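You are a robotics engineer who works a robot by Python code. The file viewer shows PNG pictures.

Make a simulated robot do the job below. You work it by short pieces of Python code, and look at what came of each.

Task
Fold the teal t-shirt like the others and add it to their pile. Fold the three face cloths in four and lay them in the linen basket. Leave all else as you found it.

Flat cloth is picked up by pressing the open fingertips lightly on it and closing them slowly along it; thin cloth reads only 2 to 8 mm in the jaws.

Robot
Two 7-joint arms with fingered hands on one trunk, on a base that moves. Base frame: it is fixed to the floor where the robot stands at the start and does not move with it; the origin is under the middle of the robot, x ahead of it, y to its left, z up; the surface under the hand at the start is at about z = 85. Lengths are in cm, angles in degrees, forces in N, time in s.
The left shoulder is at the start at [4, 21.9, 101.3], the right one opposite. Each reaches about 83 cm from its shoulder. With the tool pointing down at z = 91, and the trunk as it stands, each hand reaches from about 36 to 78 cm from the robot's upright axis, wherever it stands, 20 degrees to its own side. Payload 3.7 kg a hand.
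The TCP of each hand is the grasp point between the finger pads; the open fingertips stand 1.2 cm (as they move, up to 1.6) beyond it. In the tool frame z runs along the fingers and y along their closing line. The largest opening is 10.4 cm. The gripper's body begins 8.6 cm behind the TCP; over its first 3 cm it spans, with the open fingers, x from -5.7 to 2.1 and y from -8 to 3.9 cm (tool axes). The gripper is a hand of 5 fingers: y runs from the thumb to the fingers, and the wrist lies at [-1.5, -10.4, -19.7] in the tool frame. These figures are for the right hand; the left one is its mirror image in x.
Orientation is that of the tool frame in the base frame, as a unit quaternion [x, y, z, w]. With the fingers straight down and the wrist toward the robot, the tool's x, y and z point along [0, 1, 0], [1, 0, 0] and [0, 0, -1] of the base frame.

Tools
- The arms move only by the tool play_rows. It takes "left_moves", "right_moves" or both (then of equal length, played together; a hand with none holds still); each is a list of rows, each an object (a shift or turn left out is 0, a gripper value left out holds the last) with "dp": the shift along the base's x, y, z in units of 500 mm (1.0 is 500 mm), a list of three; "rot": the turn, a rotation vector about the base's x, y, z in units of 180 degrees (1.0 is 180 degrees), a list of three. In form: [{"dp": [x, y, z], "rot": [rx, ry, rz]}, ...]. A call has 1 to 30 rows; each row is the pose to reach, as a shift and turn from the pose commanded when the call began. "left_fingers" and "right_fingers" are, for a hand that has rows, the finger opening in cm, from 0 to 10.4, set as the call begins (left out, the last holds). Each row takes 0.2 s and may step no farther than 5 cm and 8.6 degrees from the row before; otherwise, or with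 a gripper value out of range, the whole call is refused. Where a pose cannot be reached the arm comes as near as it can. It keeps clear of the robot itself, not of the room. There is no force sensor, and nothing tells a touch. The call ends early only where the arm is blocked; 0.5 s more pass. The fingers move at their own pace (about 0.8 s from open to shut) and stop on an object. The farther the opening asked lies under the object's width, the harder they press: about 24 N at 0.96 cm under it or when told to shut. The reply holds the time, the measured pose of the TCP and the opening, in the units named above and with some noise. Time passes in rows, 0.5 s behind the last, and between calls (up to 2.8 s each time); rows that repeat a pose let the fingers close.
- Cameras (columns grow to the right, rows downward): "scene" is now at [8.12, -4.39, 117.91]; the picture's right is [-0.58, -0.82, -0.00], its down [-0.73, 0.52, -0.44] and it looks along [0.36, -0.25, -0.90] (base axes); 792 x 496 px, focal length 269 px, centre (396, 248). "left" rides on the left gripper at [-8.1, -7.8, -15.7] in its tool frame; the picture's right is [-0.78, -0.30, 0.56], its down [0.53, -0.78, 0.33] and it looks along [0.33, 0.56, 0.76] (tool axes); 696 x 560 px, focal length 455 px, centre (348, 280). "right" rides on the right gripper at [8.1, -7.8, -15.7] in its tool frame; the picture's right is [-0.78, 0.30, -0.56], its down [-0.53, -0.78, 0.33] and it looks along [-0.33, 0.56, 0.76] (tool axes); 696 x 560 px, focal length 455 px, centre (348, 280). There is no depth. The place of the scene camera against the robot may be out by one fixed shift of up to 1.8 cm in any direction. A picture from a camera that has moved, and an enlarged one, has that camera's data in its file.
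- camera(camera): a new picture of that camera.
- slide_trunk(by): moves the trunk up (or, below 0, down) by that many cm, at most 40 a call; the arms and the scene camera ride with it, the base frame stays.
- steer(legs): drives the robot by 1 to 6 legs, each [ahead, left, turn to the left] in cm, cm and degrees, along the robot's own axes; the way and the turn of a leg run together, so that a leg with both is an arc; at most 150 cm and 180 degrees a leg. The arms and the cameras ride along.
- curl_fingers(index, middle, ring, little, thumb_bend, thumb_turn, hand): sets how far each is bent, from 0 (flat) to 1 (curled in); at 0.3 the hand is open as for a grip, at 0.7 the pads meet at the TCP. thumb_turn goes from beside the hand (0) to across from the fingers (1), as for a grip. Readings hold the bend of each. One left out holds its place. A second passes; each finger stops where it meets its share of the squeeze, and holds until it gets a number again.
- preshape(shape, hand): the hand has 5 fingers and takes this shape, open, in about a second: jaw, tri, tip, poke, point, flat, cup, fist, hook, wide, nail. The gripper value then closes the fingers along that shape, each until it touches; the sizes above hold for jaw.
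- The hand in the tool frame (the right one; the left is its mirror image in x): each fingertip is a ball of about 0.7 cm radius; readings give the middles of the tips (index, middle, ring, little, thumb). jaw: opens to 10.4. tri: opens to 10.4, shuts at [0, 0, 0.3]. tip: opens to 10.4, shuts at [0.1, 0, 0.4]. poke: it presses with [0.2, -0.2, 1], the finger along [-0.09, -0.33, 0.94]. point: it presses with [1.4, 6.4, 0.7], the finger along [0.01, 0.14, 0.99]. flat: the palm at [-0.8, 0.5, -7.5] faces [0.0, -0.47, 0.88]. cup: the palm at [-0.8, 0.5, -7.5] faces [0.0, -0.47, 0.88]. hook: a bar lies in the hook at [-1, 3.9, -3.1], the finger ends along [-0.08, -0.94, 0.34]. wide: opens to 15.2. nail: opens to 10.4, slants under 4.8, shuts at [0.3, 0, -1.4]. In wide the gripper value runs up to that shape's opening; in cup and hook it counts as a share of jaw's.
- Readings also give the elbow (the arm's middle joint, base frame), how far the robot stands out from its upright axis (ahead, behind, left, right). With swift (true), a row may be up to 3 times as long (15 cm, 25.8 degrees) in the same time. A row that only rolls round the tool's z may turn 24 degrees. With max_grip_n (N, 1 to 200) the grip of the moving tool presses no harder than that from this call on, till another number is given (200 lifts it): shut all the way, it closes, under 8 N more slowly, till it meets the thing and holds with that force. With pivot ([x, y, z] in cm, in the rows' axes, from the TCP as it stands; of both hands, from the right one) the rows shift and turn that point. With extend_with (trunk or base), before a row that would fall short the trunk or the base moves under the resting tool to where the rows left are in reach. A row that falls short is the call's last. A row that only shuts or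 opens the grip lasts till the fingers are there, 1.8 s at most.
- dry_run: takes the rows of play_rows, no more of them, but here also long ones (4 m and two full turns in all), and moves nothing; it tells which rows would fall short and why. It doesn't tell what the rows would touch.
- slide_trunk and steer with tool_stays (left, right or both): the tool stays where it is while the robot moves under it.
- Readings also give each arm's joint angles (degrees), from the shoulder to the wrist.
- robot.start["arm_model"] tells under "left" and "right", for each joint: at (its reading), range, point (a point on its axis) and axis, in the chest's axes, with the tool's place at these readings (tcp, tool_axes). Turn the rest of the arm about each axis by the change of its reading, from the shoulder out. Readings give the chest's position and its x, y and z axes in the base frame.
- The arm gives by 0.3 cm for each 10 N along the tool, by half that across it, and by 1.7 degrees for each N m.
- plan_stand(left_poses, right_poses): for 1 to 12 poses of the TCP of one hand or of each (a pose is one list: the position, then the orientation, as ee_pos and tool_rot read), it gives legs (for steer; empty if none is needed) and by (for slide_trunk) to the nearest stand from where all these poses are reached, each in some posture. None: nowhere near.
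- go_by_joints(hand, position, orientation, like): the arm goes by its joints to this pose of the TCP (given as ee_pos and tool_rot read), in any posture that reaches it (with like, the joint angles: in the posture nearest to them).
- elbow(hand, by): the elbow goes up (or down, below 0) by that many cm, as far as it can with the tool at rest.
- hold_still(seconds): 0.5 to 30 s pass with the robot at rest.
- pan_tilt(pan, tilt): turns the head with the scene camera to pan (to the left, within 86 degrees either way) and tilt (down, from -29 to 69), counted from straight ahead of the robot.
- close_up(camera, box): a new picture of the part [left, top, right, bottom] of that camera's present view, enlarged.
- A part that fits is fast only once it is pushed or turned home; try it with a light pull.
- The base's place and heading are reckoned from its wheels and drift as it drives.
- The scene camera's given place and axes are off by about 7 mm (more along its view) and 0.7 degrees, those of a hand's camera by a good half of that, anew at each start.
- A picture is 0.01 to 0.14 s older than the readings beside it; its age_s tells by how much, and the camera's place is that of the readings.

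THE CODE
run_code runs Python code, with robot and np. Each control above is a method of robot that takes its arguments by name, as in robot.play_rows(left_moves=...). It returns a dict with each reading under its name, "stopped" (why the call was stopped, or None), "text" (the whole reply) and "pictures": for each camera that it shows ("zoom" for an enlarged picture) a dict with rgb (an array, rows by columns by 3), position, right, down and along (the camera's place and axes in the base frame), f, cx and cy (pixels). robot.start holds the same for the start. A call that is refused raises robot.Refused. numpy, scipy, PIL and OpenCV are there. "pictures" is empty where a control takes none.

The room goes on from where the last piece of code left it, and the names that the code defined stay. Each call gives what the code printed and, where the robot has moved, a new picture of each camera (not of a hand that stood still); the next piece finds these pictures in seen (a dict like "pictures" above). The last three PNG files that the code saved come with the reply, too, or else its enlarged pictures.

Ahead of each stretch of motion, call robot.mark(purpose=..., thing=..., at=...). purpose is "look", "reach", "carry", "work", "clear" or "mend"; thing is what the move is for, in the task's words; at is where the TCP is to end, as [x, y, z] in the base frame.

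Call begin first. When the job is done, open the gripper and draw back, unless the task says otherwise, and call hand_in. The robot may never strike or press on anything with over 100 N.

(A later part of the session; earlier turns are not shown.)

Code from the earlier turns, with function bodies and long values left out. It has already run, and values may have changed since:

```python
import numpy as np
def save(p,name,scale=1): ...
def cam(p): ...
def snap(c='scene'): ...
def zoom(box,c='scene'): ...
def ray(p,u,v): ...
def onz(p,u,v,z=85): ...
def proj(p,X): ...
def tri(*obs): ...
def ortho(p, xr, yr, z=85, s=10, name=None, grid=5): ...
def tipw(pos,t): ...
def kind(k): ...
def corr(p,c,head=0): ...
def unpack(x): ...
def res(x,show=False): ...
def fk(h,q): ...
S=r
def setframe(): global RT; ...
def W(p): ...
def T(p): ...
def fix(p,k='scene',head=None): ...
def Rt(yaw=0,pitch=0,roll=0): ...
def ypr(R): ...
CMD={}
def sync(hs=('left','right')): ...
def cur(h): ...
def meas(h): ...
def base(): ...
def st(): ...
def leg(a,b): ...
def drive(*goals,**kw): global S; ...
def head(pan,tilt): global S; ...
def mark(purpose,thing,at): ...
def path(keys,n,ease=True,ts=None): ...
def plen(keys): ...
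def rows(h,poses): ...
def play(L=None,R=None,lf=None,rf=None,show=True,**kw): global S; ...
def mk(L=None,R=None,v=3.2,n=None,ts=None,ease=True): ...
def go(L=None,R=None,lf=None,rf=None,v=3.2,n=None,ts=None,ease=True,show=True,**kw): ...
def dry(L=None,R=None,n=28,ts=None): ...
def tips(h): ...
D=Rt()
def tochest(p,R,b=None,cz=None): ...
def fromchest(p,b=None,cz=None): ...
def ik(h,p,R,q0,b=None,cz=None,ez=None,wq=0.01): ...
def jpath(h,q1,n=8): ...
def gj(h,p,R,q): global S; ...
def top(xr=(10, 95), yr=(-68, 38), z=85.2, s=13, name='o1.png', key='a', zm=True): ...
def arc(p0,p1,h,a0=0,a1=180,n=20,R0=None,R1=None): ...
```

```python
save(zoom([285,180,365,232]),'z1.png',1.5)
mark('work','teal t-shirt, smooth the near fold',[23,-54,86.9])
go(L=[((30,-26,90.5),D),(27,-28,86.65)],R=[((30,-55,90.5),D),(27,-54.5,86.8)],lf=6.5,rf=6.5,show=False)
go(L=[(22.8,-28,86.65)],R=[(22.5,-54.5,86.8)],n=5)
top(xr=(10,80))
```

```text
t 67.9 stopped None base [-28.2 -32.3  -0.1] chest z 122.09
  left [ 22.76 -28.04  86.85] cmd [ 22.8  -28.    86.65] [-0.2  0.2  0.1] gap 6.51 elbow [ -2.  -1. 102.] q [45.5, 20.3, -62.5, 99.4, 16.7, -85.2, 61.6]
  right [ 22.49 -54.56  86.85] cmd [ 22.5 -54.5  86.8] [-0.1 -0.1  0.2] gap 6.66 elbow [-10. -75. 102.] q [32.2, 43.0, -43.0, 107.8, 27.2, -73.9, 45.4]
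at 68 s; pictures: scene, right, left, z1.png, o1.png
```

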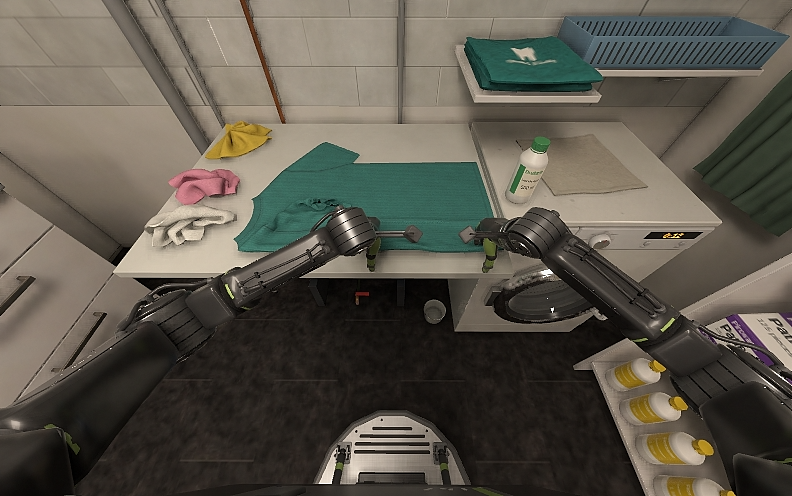

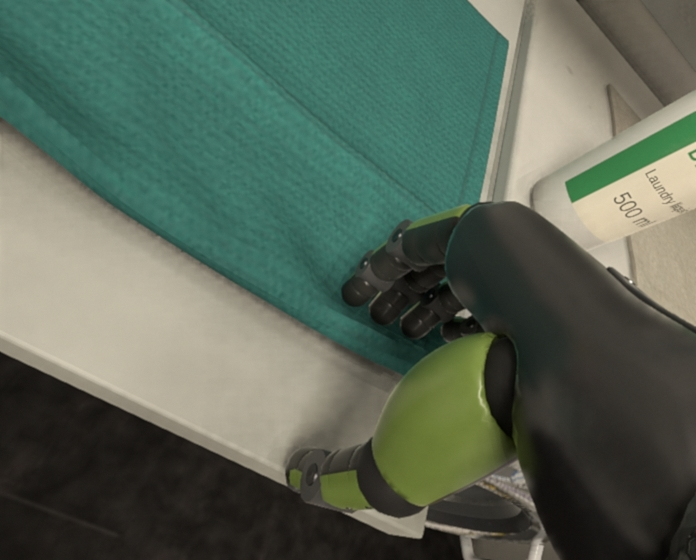

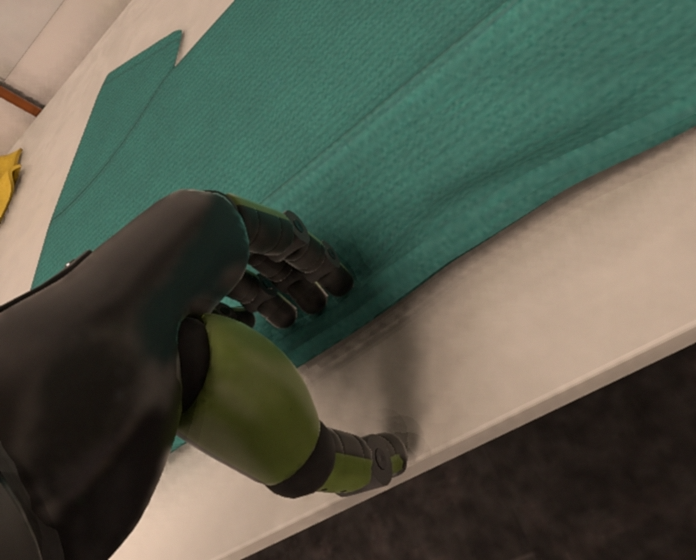

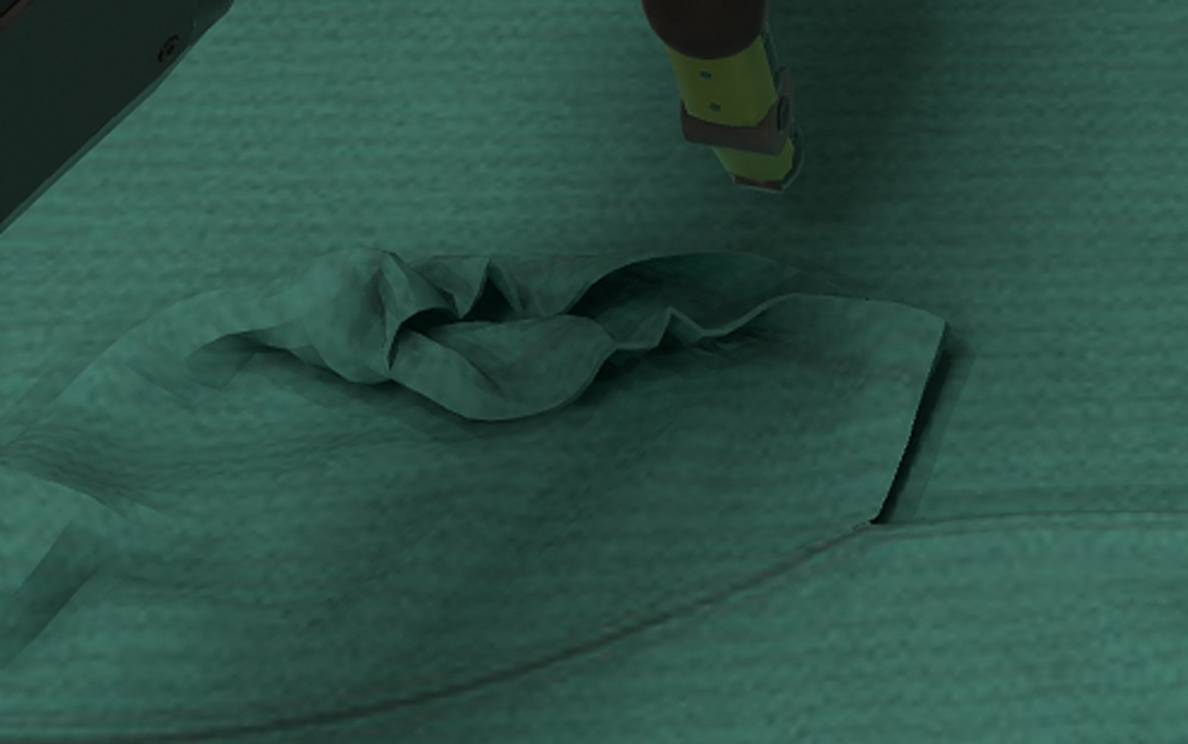

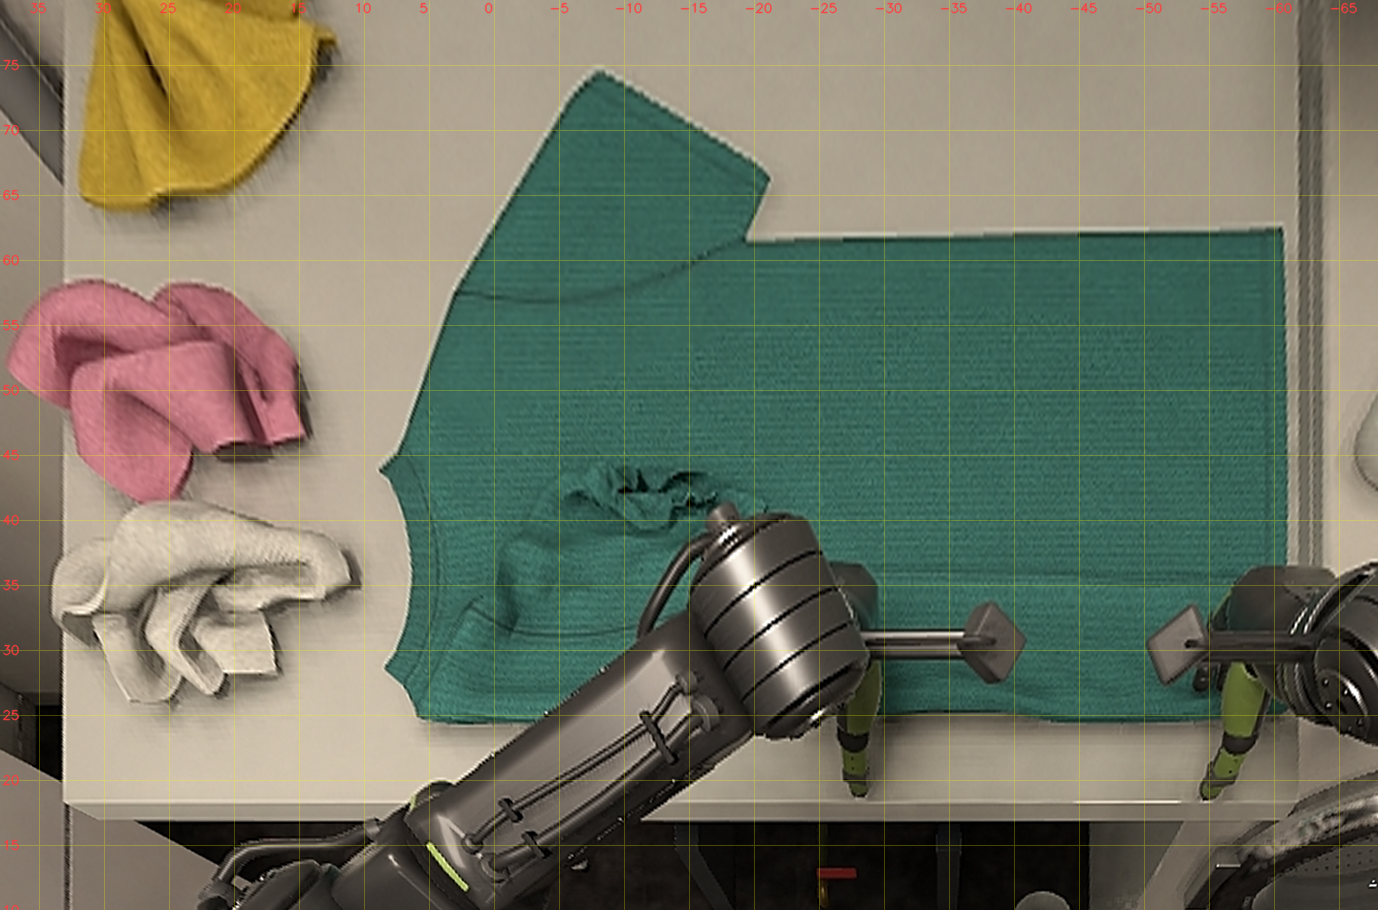

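```python
mark('clear','teal t-shirt',[24,-54,92])
go(L=[(21.7,-28,86.8),(22,-26,90),(27,-12,94)],R=[(21.6,-54.5,87.0),(22,-54.5,90),(27,-54,94)],lf=None,v=2.6)
BOX={'shelf':([54,-84.2,108],[92,-53.3,109.7]),'pile':([54.5,-83,109.6],[90,-55,113.3]),'bshelf':([70,-138,108],[92,-85,110]),'wall':([92,-200,0],[100,100,250]),
'bottle':([41,-76,85],[51.5,-66,102]),'rack':([-76,-155,0],[20,-120.5,165]),'table':([18.3,-61.6,82],[87.5,33.4,85]),'washer':([34,-125,0],[90,-63.5,85]),'pipe1':([87,-36.5,80],[92,-32.5,200]),'pipe2':([86,9,80],[92,13,200]),
'bfront':([71.3,-137.3,110],[72,-85.8,117.1]),'bleft':([71.3,-86.4,110],[91.4,-85.8,117.1]),'bright':([71.3,-137.4,110],[91.4,-136.8,117.1]),'bback':([90.7,-137.3,110],[91.4,-85.8,117.1]),'towel':([25,-160,80],[80,-149,138])}
def bodypts(h,p,R,q,b=None,cz=None):
    t,Rm,pts,axs=fk(h,q);sh,el,wr=[fromchest(pts[i],b,cz) for i in(1,3,5)];m=1 if h=='right' else -1
    o=[('wrist',wr,5.3),('elbow',el,6)]+[('fore',el+(wr-el)*s,4.3) for s in(.25,.5,.75)]+[('upper',sh+(el-sh)*s,5) for s in(.3,.6)]
    for nm,x,r_ in[('cam',(8.1,-7.8,-15.7),3),('j7',(-1.5,-7.1,-15.3),4),('palm',(-3.6,0.8,-10.5),2.6),('palm',(0,0.8,-10.5),2.6),('thumbbase',(-0.5,-5.3,-10),2.7),('fing',(-4.3,4,-5.5),1.3),('fing',(0.8,4,-5),1.3)]:
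        o.append((nm,np.array(p)+R.apply([x[0]*m,x[1],x[2]]),r_))
    return o
def check(h,poses,b=None,cz=None,q0=None,ez=None,skip=()):
    q=np.array(S[h+'_joint angles']) if q0 is None else q0
    for p,R in poses:
        q,e,el,m=ik(h,p,R,q,b,cz,ez);best=(99,)
        for nm,c,r_ in bodypts(h,p,R,q,b,cz):
            for k,(lo,hi) in BOX.items():
                if k in skip: continue
                d=np.linalg.norm(np.maximum(np.maximum(np.array(lo)-c,c-np.array(hi)),0))-r_
                if k in('table',) and nm=='fing': continue
                if d<best[0]: best=(round(d,1),nm,k)
        print(h,np.round(p,1),ypr(R),'q',np.round(q).astype(int).tolist(),'err',round(e,2),'lim',round(m),'el',np.round(el).astype(int).tolist(),best)
    return q
b=np.array([-1,-32,0])
check('left',[((55,-11,94),D),((72,-10.5,86),D),((70,-10.5,92),Rt(0,5)),((51,-10.5,104),Rt(0,15)),((34,-10.5,95),Rt(0,25)),((32,-10.5,88),Rt(0,30)),((27,-10.5,90),Rt(0,30))],b)
check('right',[((55,-54,94),Rt(0,10)),((59,-55,88),Rt(0,10)),((59.5,-55,86),Rt(0,4)),((57,-55,89),Rt(0,10)),((51,-55,92),Rt(0,17)),((45,-55,87.5),Rt(0,30)),((40,-55,89),Rt(0,30))],b);
top(xr=(10,80))
```

```text
t 70.8 stopped None base [-28.2 -32.3  -0.1] chest z 122.08
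  left [ 26.85 -12.2   94.27] cmd [ 27. -12.  94.] [-0.2  0.2 -0. ] gap 6.51 elbow [ -4.   9. 107.] q [49.1, 40.8, -49.0, 103.3, 35.8, -80.2, 45.5]
  right [ 26.9  -53.91  94.04] cmd [ 27. -54.  94.] [ 0.1 -0.1  0.2] gap 6.66 elbow [ -5. -73. 105.] q [44.5, 39.3, -41.9, 102.8, 34.0, -81.6, 40.7]
left [ 55 -11  94] [ 0. -0.  0.] q [50, 40, -49, 100, 36, -79, 44] err 0.0 lim 36 el [23, 9, 107] (np.float64(15.8), 'elbow', 'table')
left [ 72.  -10.5  86. ] [ 0. -0.  0.] q [68, 8, -48, 20, 42, -44, 9] err 0.0 lim 18 el [33, -7, 112] (np.float64(8.3), 'thumbbase', 'table')
left [ 70.  -10.5  92. ] [0. 5. 0.] q [61, 21, -48, 55, 34, -57, 25] err 0.0 lim 44 el [30, 0, 109] (np.float64(13.8), 'thumbbase', 'table')
left [ 51.  -10.5 104. ] [ 0. 15.  0.] q [46, 47, -39, 123, 30, -85, 49] err 0.0 lim 21 el [20, 12, 108] (np.float64(16.6), 'elbow', 'table')
left [ 34.  -10.5  95. ] [ 0. 25.  0.] q [-18, 43, -18, 144, -13, -61, 51] err 3.71 lim 0 el [-2, 11, 99] (np.float64(14.1), 'thumbbase', 'table')
left [ 32.  -10.5  88. ] [ 0. 30.  0.] q [-36, 37, -17, 141, -35, -45, 60] err 0.0 lim 3 el [-10, 9, 100] (np.float64(6.3), 'thumbbase', 'table')
left [ 27.  -10.5  90. ] [ 0. 30.  0.] q [-53, 13, -2, 144, -21, -24, 29] err 1.64 lim 0 el [-21, -3, 102] (np.float64(8.3), 'thumbbase', 'table')
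right [ 55 -54  94] [ 0. 10.  0.] q [39, 41, -41, 107, 25, -72, 44] err 0.0 lim 37 el [20, -74, 104] (np.float64(0.9), 'palm', 'shelf')
right [ 59 -55  88] [ 0. 10.  0.] q [39, 37, -44, 91, 22, -60, 41] err 0.0 lim 53 el [20, -72, 103] (np.float64(2.3), 'fore', 'bottle')
right [ 59.5 -55.   86. ] [0. 4. 0.] q [42, 34, -45, 84, 27, -62, 36] err 0.0 lim 53 el [22, -71, 103] (np.float64(1.7), 'wrist', 'shelf')
right [ 57 -55  89] [ 0. 10.  0.] q [37, 39, -42, 98, 22, -63, 42] err 0.0 lim 46 el [19, -73, 103] (np.float64(3.2), 'fore', 'bottle')
right [ 51 -55  92] [ 0. 17.  0.] q [26, 47, -38, 117, 14, -65, 51] err 0.0 lim 27 el [14, -76, 103] (np.float64(4.8), 'palm', 'bottle')
right [ 45.  -55.   87.5] [ 0. 30.  0.] q [2, 50, -36, 123, -21, -52, 70] err 0.0 lim 21 el [5, -77, 101] (np.float64(4.8), 'palm', 'bottle')
right [ 40 -55  89] [ 0. 30.  0.] q [-7, 54, -34, 133, -25, -56, 74] err 0.0 lim 11 el [2, -79, 103] (np.float64(5.4), 'fing', 'bottle')
at 71 s; pictures: scene, right, left, o1.png
```

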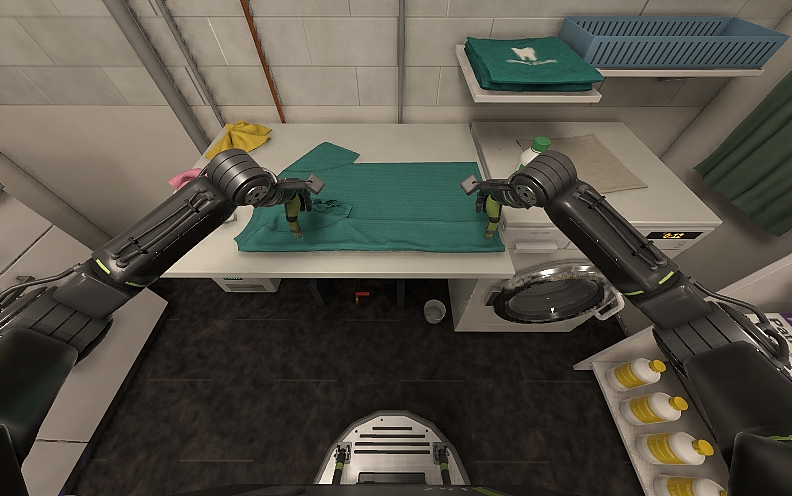

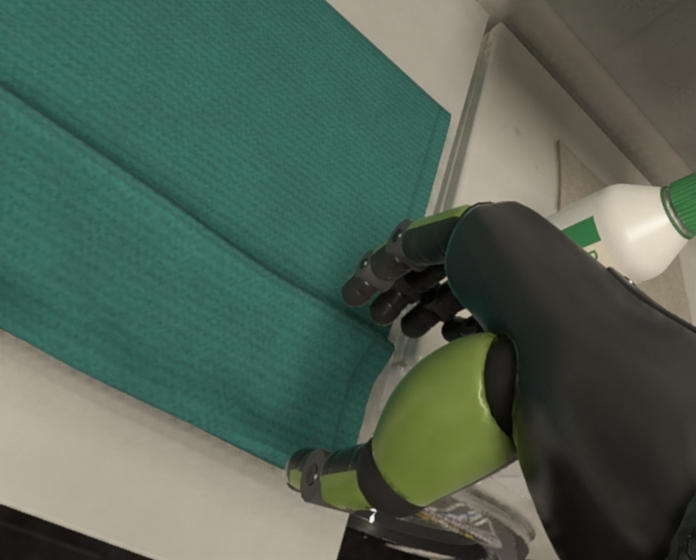

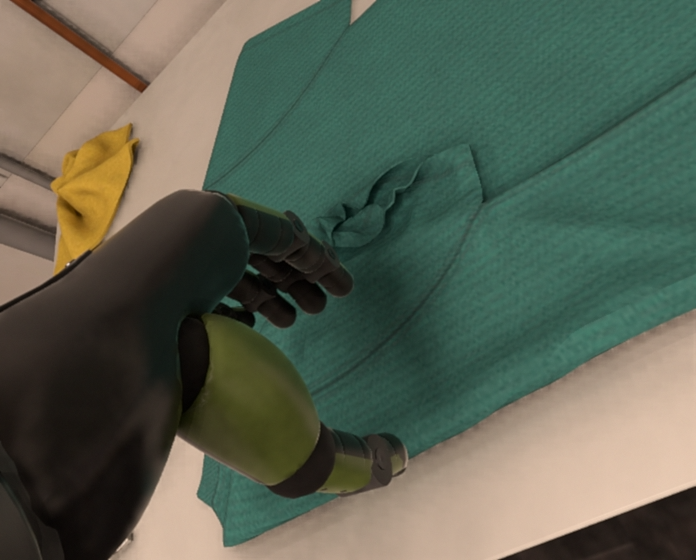

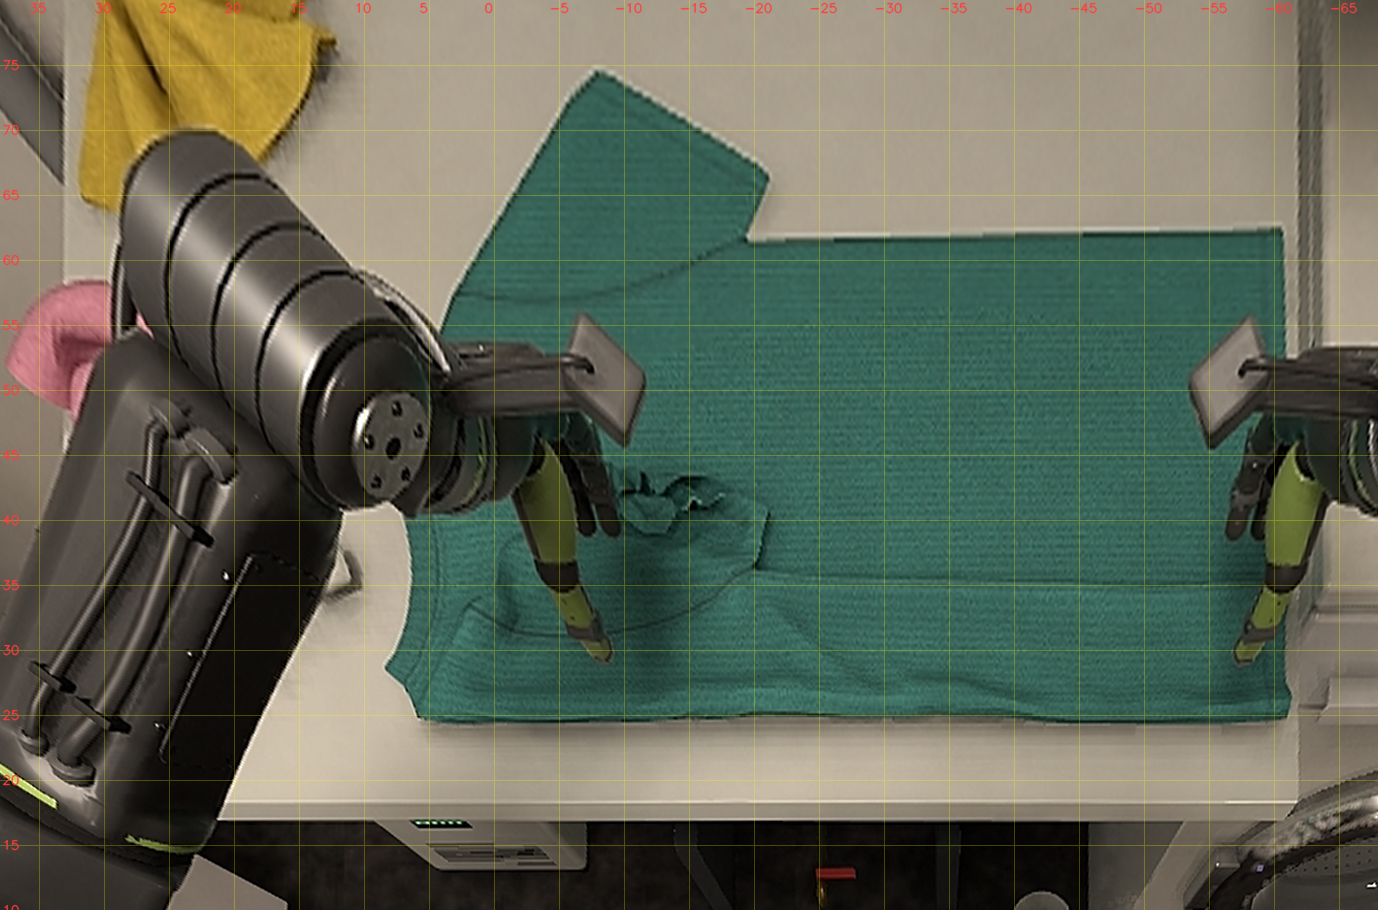

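```python
mark('reach','teal t-shirt, far sleeve and far hem corner',[59.7,-55,86.3])
go(L=[(34,-10,92)],R=[((26,-54,90),Rt(0,8))],lf=3.6,rf=3.6,show=False)
drive((-0.5,-32.5,0))
top(xr=(15,90))
for c in('left','right'):
    ortho(fix(snap(c),c),(45,90),(-70,5),z=85.2,s=14,name='o_%s.png'%c)
```

```text
[[27.67, -0.19, 0.1]]
t 74.7 stopped None base [ -0.7 -32.5  -0.1] chest z 122.13
  left [ 61.44 -10.45  92.26] cmd [ 61.44 -10.45  92.26] [-0.4  0.1  0.2] gap 3.59 elbow [ 26.   6. 107.] q [54.1, 35.1, -50.5, 83.3, 37.5, -70.7, 36.1]
  right [ 53.49 -54.2   89.95] cmd [ 53.49 -54.2   89.95] [-0.2  8.   0. ] gap 3.62 elbow [ 18. -75. 103.] q [34.4, 41.9, -42.6, 107.5, 22.5, -70.4, 46.2]
at 75 s; pictures: scene, right, left, o1.png, o_left.png, o_right.png
```

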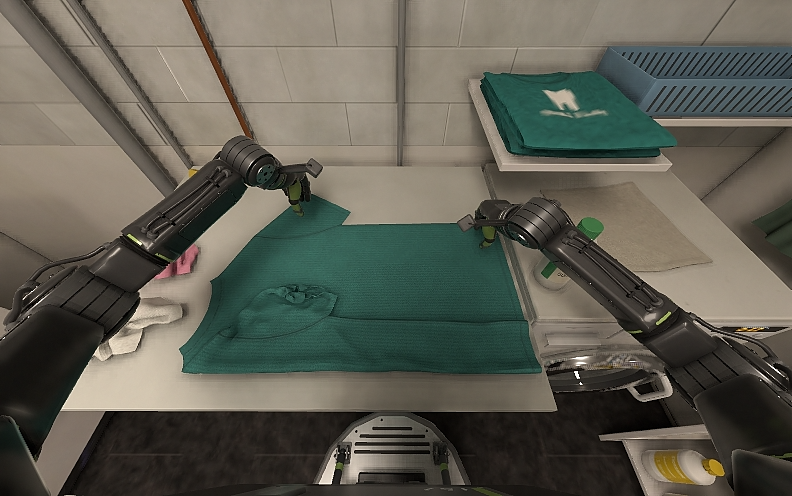

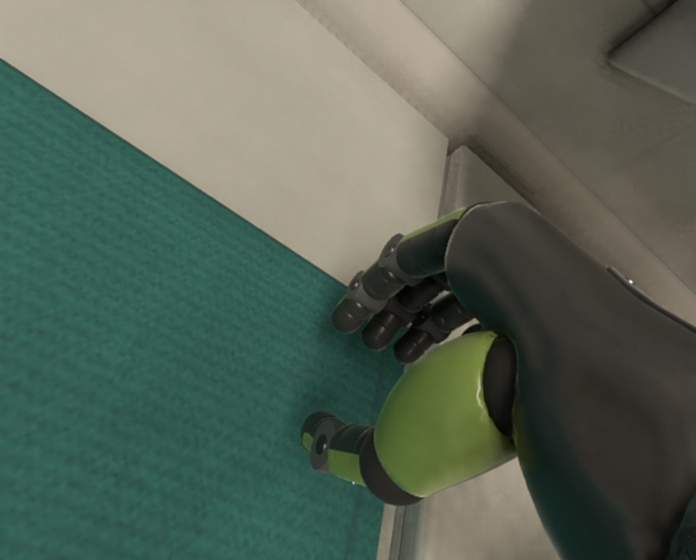

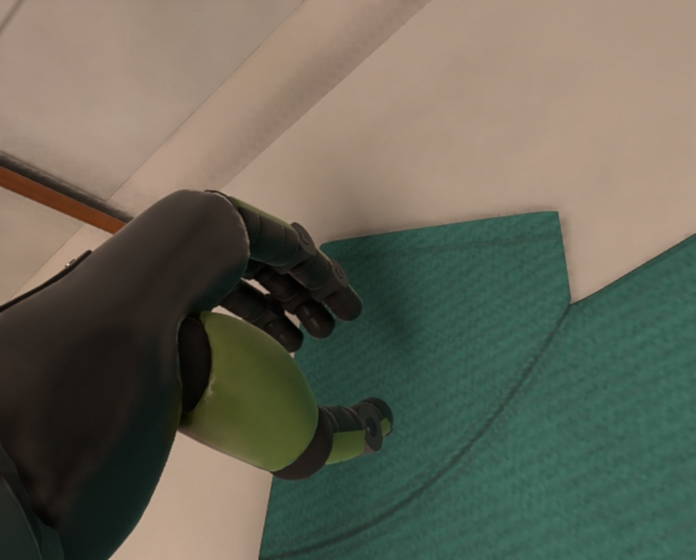

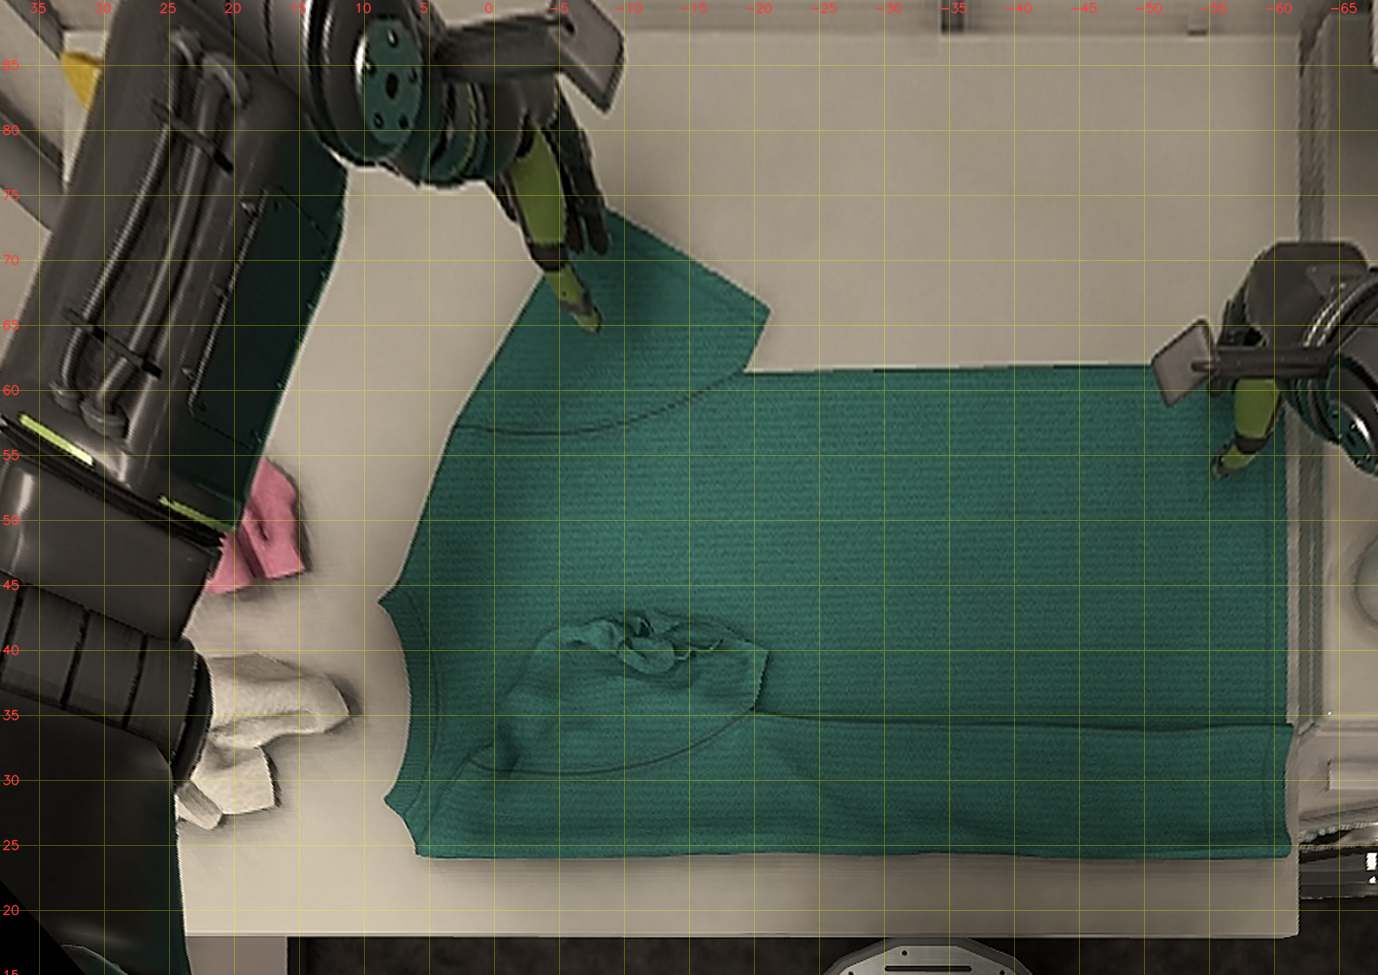

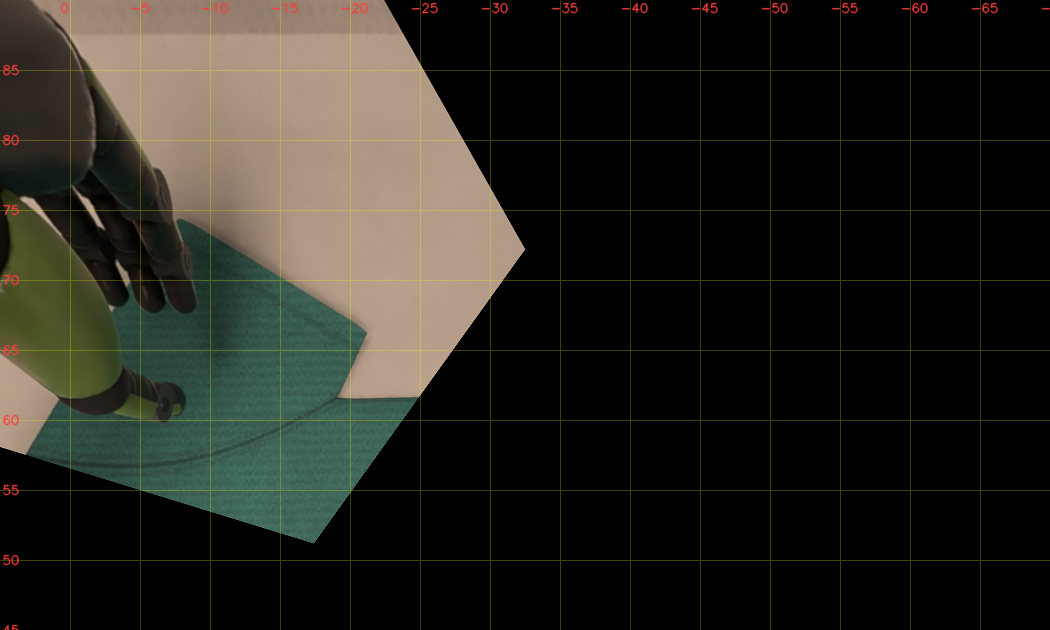

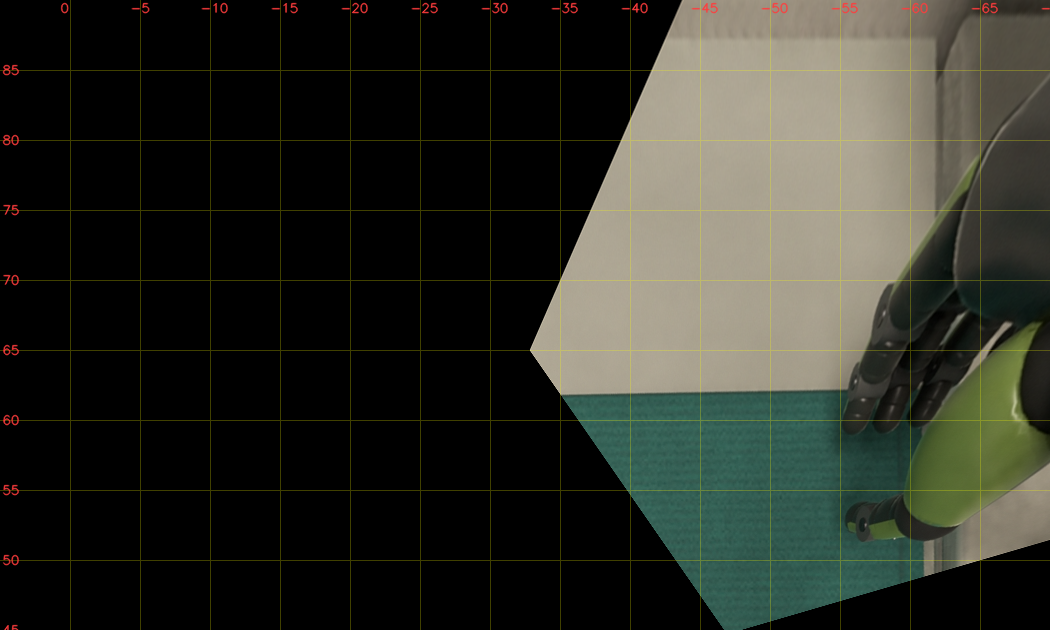

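```python
def ft():
    for h in('left','right'): print('  ',h,S[h+'_finger_gap'],[S[h+'_fingertips'][i] for i in(0,1,4)],tips(h)[[0,1,4]].tolist())
ft()
go(L=[((68.8,-10.5,89),D),(69.7,-10.5,86.05)],R=[((58.3,-55,88),Rt(0,7)),((59.1,-55.2,86.05),Rt(0,2.5))],v=1.8)
ft()
```

```text
left 3.59 [[-0.58, 2.54, 0.4], [1.07, 2.44, 0.37], [-0.01, -2.59, 0.22]] [[63.98, -11.04, 91.86], [63.89, -9.39, 91.9], [58.85, -10.44, 92.04]]
   right 3.62 [[0.54, 2.48, 0.33], [-1.14, 2.48, 0.48], [-0.04, -2.57, 0.3]] [[55.99, -53.67, 89.97], [56.01, -55.35, 89.82], [50.98, -54.23, 89.3]]
t 76.6 stopped None base [ -0.7 -32.5  -0.1] chest z 122.09
  left [ 69.76 -10.44  86.31] cmd [ 69.7  -10.5   86.05] [ 0.   0.5 -0. ] gap 3.62 elbow [ 31.  -1. 108.] q [60.2, 19.4, -51.1, 46.1, 38.0, -53.1, 22.2]
  right [ 59.15 -55.26  86.48] cmd [ 59.1  -55.2   86.05] [-0.1  2.4  0.4] gap 3.67 elbow [ 22. -71. 103.] q [41.6, 34.5, -44.3, 86.4, 28.5, -64.9, 36.4]
   left 3.62 [[-0.58, 2.54, 0.4], [1.07, 2.44, 0.37], [-0.01, -2.59, 0.22]] [[72.31, -11.02, 85.93], [72.21, -9.37, 85.96], [67.18, -10.45, 86.07]]
   right 3.67 [[0.54, 2.48, 0.33], [-1.14, 2.48, 0.48], [0.07, -2.7, 0.24]] [[61.64, -54.72, 86.26], [61.65, -56.4, 86.1], [56.46, -55.18, 86.13]]
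at 77 s; pictures: scene, right, left
```

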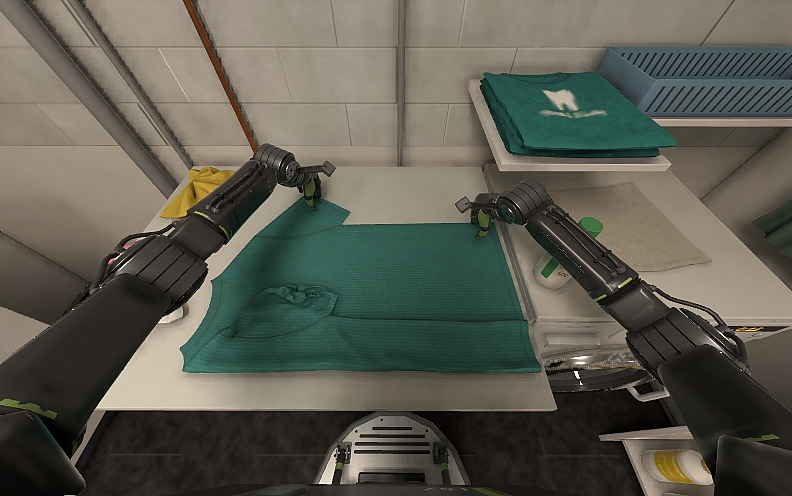

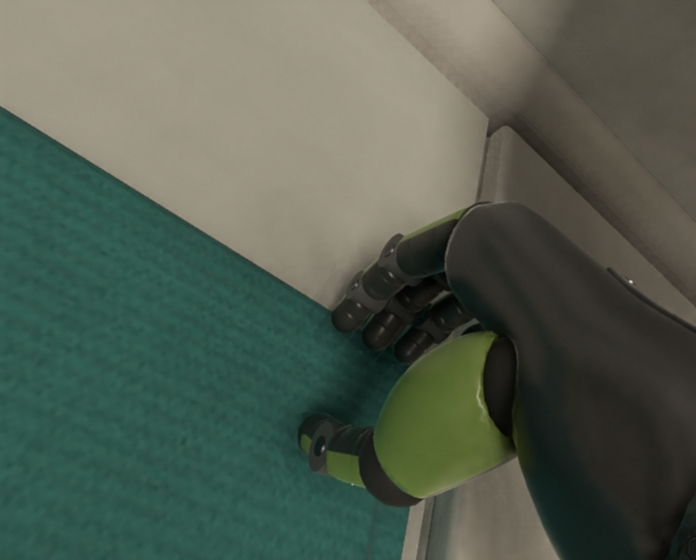

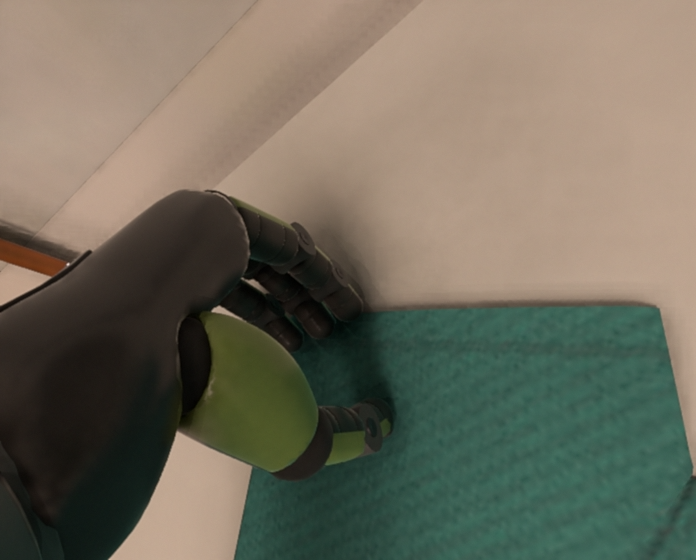

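```python
go(L=[(68.2,-10.5,85.95)],R=[((57.6,-55.2,85.95),Rt(0,0))],n=7,lf=0,rf=0,max_grip_n=7.5,ease=False)
ft()
```

```text
t 78.5 stopped None base [ -0.7 -32.5  -0.1] chest z 122.09
  left [ 68.3  -10.54  86.38] cmd [ 68.2  -10.5   85.95] [-0.1  0.2 -0.1] gap 0.0 elbow [ 30.  -0. 107.] q [58.0, 22.0, -51.0, 52.7, 36.9, -55.5, 25.0]
  right [ 57.78 -55.18  86.4 ] cmd [ 57.6  -55.2   85.95] [0.2 0.2 0.1] gap 0.0 elbow [ 22. -72. 103.] q [41.1, 35.4, -44.1, 88.4, 30.3, -67.6, 36.3]
   left 0.0 [[-0.66, 0.48, 0.59], [1.12, 0.38, 0.43], [0.08, -0.87, 0.38]] [[68.78, -11.2, 85.79], [68.68, -9.42, 85.95], [67.43, -10.46, 86.0]]
   right 0.0 [[0.61, 0.23, 0.44], [-1.12, 0.17, 0.41], [-0.01, -1.12, 0.32]] [[58.0, -54.57, 85.96], [57.95, -56.3, 85.99], [56.66, -55.2, 86.08]]
at 79 s; pictures: scene, right, left
```

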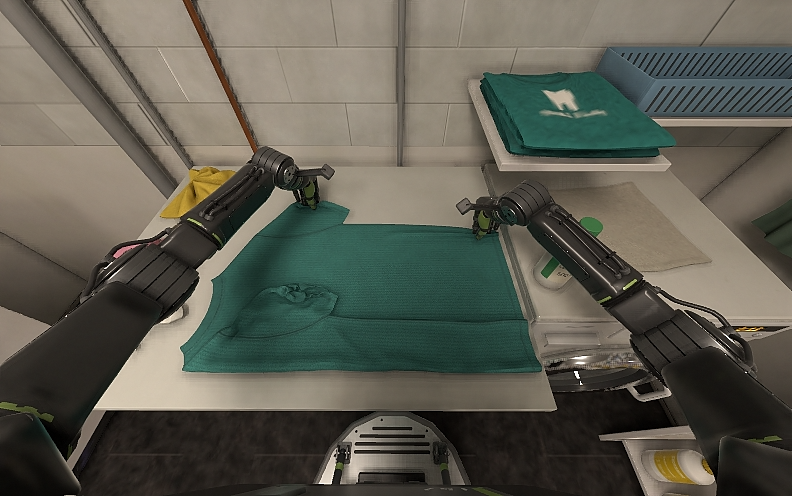

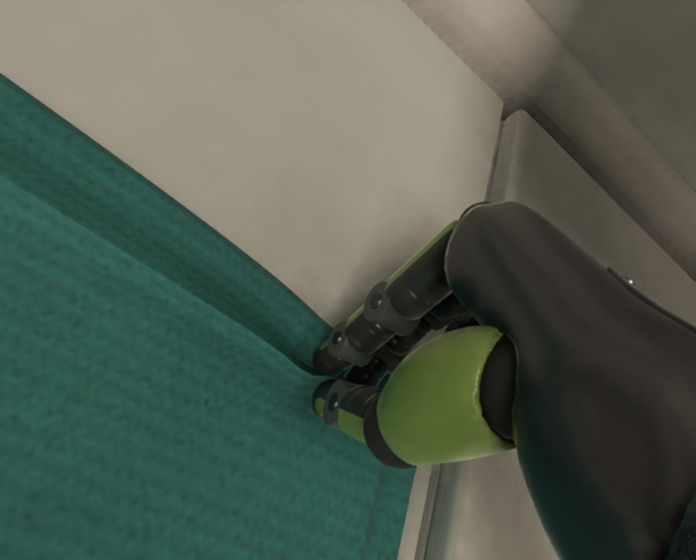

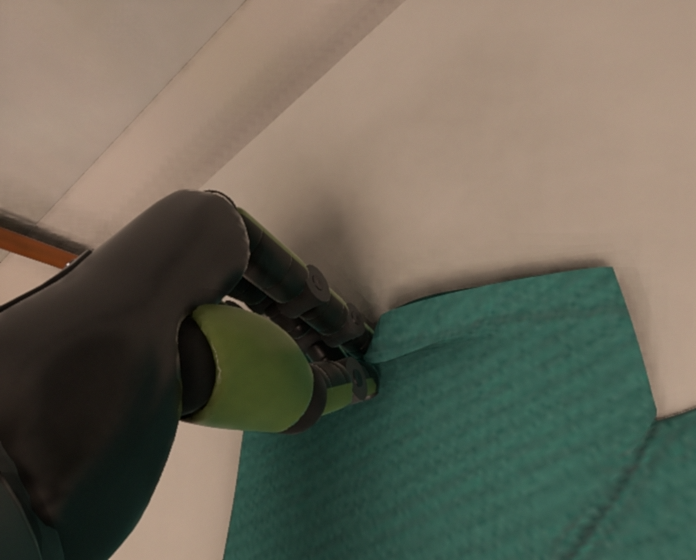

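```python
an=np.linspace(0,180,25)[1:]
Lp=[(p,Rt(0,np.interp(a,[0,100,140,180],[0,8,10,26]))) for (p,_),a in zip(arc((68.2,-10.5,86.1),(35.2,-10.6,87.9),13.5,n=24),an)]
Rp=[(p,Rt(0,np.interp(a,[0,45,180],[0,11,30]))) for (p,_),a in zip(arc((57.6,-55.2,86.1),(46.3,-55.3,87.5),3.8,n=24),an)]
check('left',Lp[2::3]);check('right',Rp[2::3])
print(robot.dry_run(left_moves=rows('left',Lp),right_moves=rows('right',Rp))['text'])
```

```text
left [ 66.9 -10.5  91.3] [0.  1.8 0. ] q [59, 26, -50, 64, 36, -63, 29] err 0.0 lim 49 el [29, 2, 108] (np.float64(13.5), 'thumbbase', 'table')
left [ 63.4 -10.5  95.9] [0.  3.6 0. ] q [57, 33, -48, 81, 36, -71, 35] err 0.0 lim 44 el [27, 5, 108] (np.float64(17.3), 'elbow', 'table')
left [ 58.  -10.5  99.1] [0.  5.4 0. ] q [54, 40, -46, 99, 36, -78, 41] err 0.0 lim 37 el [24, 9, 108] (np.float64(17.4), 'elbow', 'table')
left [ 51.7 -10.5 100.5] [0.  7.2 0. ] q [49, 48, -44, 116, 36, -83, 49] err 0.0 lim 28 el [21, 12, 108] (np.float64(17.4), 'elbow', 'table')
left [ 45.4 -10.6  99.8] [0.  8.6 0. ] q [41, 55, -43, 131, 33, -85, 57] err 0.0 lim 13 el [17, 15, 109] (np.float64(17.6), 'elbow', 'table')
left [ 40.  -10.6  97.2] [0.  9.8 0. ] q [32, 61, -44, 141, 25, -83, 64] err 0.0 lim 3 el [13, 16, 109] (np.float64(18.3), 'elbow', 'table')
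left [ 36.5 -10.6  93. ] [ 0. 17.  0.] q [-2, 53, -27, 144, 1, -74, 57] err 0.81 lim 0 el [4, 14, 102] (np.float64(13.3), 'thumbbase', 'table')
left [ 35.2 -10.6  87.9] [ 0. 26.  0.] q [-19, 50, -28, 139, -27, -57, 68] err 0.0 lim 5 el [-2, 13, 102] (np.float64(6.9), 'thumbbase', 'table')
right [ 57.2 -55.2  87.6] [0.  5.5 0. ] q [38, 37, -43, 94, 25, -65, 40] err 0.0 lim 50 el [20, -73, 103] (np.float64(2.4), 'fore', 'bottle')
right [ 55.9 -55.2  89. ] [ 0. 11.  0.] q [34, 40, -42, 101, 20, -64, 44] err 0.0 lim 43 el [18, -74, 102] (np.float64(3.5), 'fore', 'bottle')
right [ 54.1 -55.2  90. ] [ 0.  14.2  0. ] q [30, 43, -40, 108, 16, -64, 47] err 0.0 lim 36 el [17, -75, 102] (np.float64(4.6), 'palm', 'bottle')
right [ 52.  -55.2  90.6] [ 0.  17.3  0. ] q [25, 45, -39, 114, 12, -63, 51] err 0.0 lim 30 el [15, -76, 102] (np.float64(4.5), 'palm', 'bottle')
right [ 49.8 -55.3  90.6] [ 0.  20.5  0. ] q [20, 48, -38, 119, 5, -62, 55] err 0.0 lim 25 el [12, -77, 102] (np.float64(4.5), 'palm', 'bottle')
right [ 48.  -55.3  90. ] [ 0.  23.7  0. ] q [13, 49, -37, 123, -2, -59, 59] err 0.0 lim 21 el [10, -78, 101] (np.float64(4.5), 'palm', 'bottle')
right [ 46.7 -55.3  88.9] [ 0.  26.8  0. ] q [8, 49, -36, 123, -10, -55, 63] err 0.0 lim 21 el [8, -77, 101] (np.float64(4.5), 'palm', 'bottle')
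right [ 46.3 -55.3  87.5] [ 0. 30.  0.] q [3, 47, -35, 122, -19, -51, 67] err 0.0 lim 22 el [6, -77, 100] (np.float64(4.5), 'palm', 'bottle')
left hand would fall short: row 20, 21, 22, 23, 24 (row 20: joint 4 at its end (1 is at the shoulder); short by 1.9 cm and 3.0 degrees; another posture of the arm reaches the last pose; with extend_with the robot looks for a place from which the rows are in reach)
left fingertips at the last pose, as now bent (base frame): [[37.5, -4.9, 87.7], [37.2, -3.2, 87.8], [36.4, -1.6, 88.0], [35.8, -0.3, 89.2], [36.3, -4.4, 87.3]]
right fingertips at the last pose, as now bent (base frame): [[55.2, -46.0, 87.3], [55.5, -47.8, 87.2], [55.5, -49.5, 87.5], [55.3, -51.1, 88.7], [54.2, -46.9, 86.6]]
at 79 s; pictures: scene
```

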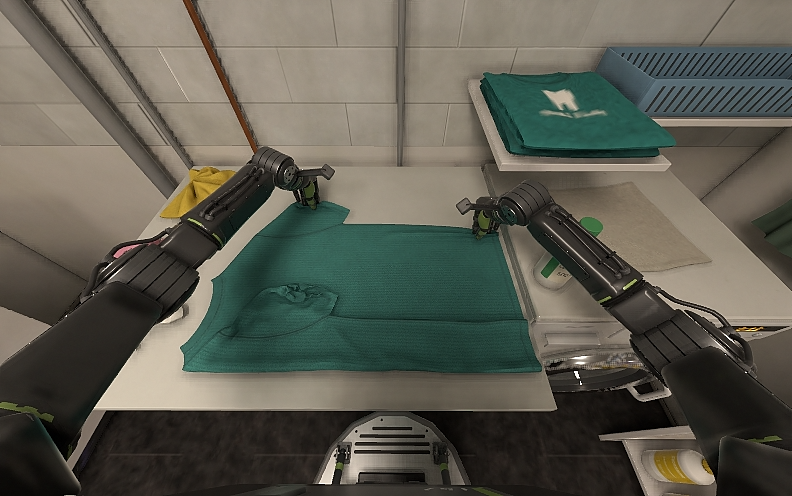

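```python
mark('work','teal t-shirt, fold the far side in',[46.3,-55.3,87.5])
play(Lp[:12],Rp[:12])
keep=dict(CMD)
drive((-13,-32.5,0),tool_stays='both')
print([np.round(CMD[h][0]-keep[h][0],2) for h in CMD])
top(xr=(15,90))
```

```text
t 82.2 stopped None base [ -0.7 -32.5  -0.1] chest z 122.14
  left [ 51.79 -10.33 100.54] cmd [ 51.7  -10.55 100.5 ] [-0.   7.3 -0.1] gap 0.0 elbow [ 21.  12. 109.] q [49.3, 48.9, -45.1, 116.7, 36.6, -82.8, 49.7]
  right [ 52.   -55.28  90.66] cmd [ 51.95 -55.25  90.6 ] [-0.1 17.2  0. ] gap 0.0 elbow [ 15. -76. 102.] q [26.0, 46.4, -40.2, 114.8, 12.0, -63.3, 52.2]
[[-12.26, 0.01, 0.1]]
t 85.4 stopped None base [-13.  -32.3   0.1] chest z 122.24
  left [ 51.95 -10.52 100.56] cmd [ 51.95 -10.52 100.56] [ 0.1  7.1 -0.2] gap 0.0 elbow [ 15.   6. 110.] q [59.9, 34.4, -47.2, 85.0, 36.4, -73.5, 35.4]
  right [ 52.17 -55.34  90.64] cmd [ 52.17 -55.34  90.64] [ 0.3 17.3  0. ] gap 0.0 elbow [ 10. -71. 103.] q [41.9, 33.6, -42.5, 85.6, 18.3, -53.9, 39.6]
[array([0.24, 0.07, 0.06]), array([ 0.23, -0.05,  0.04])]
at 86 s; pictures: scene, right, left, o1.png
```

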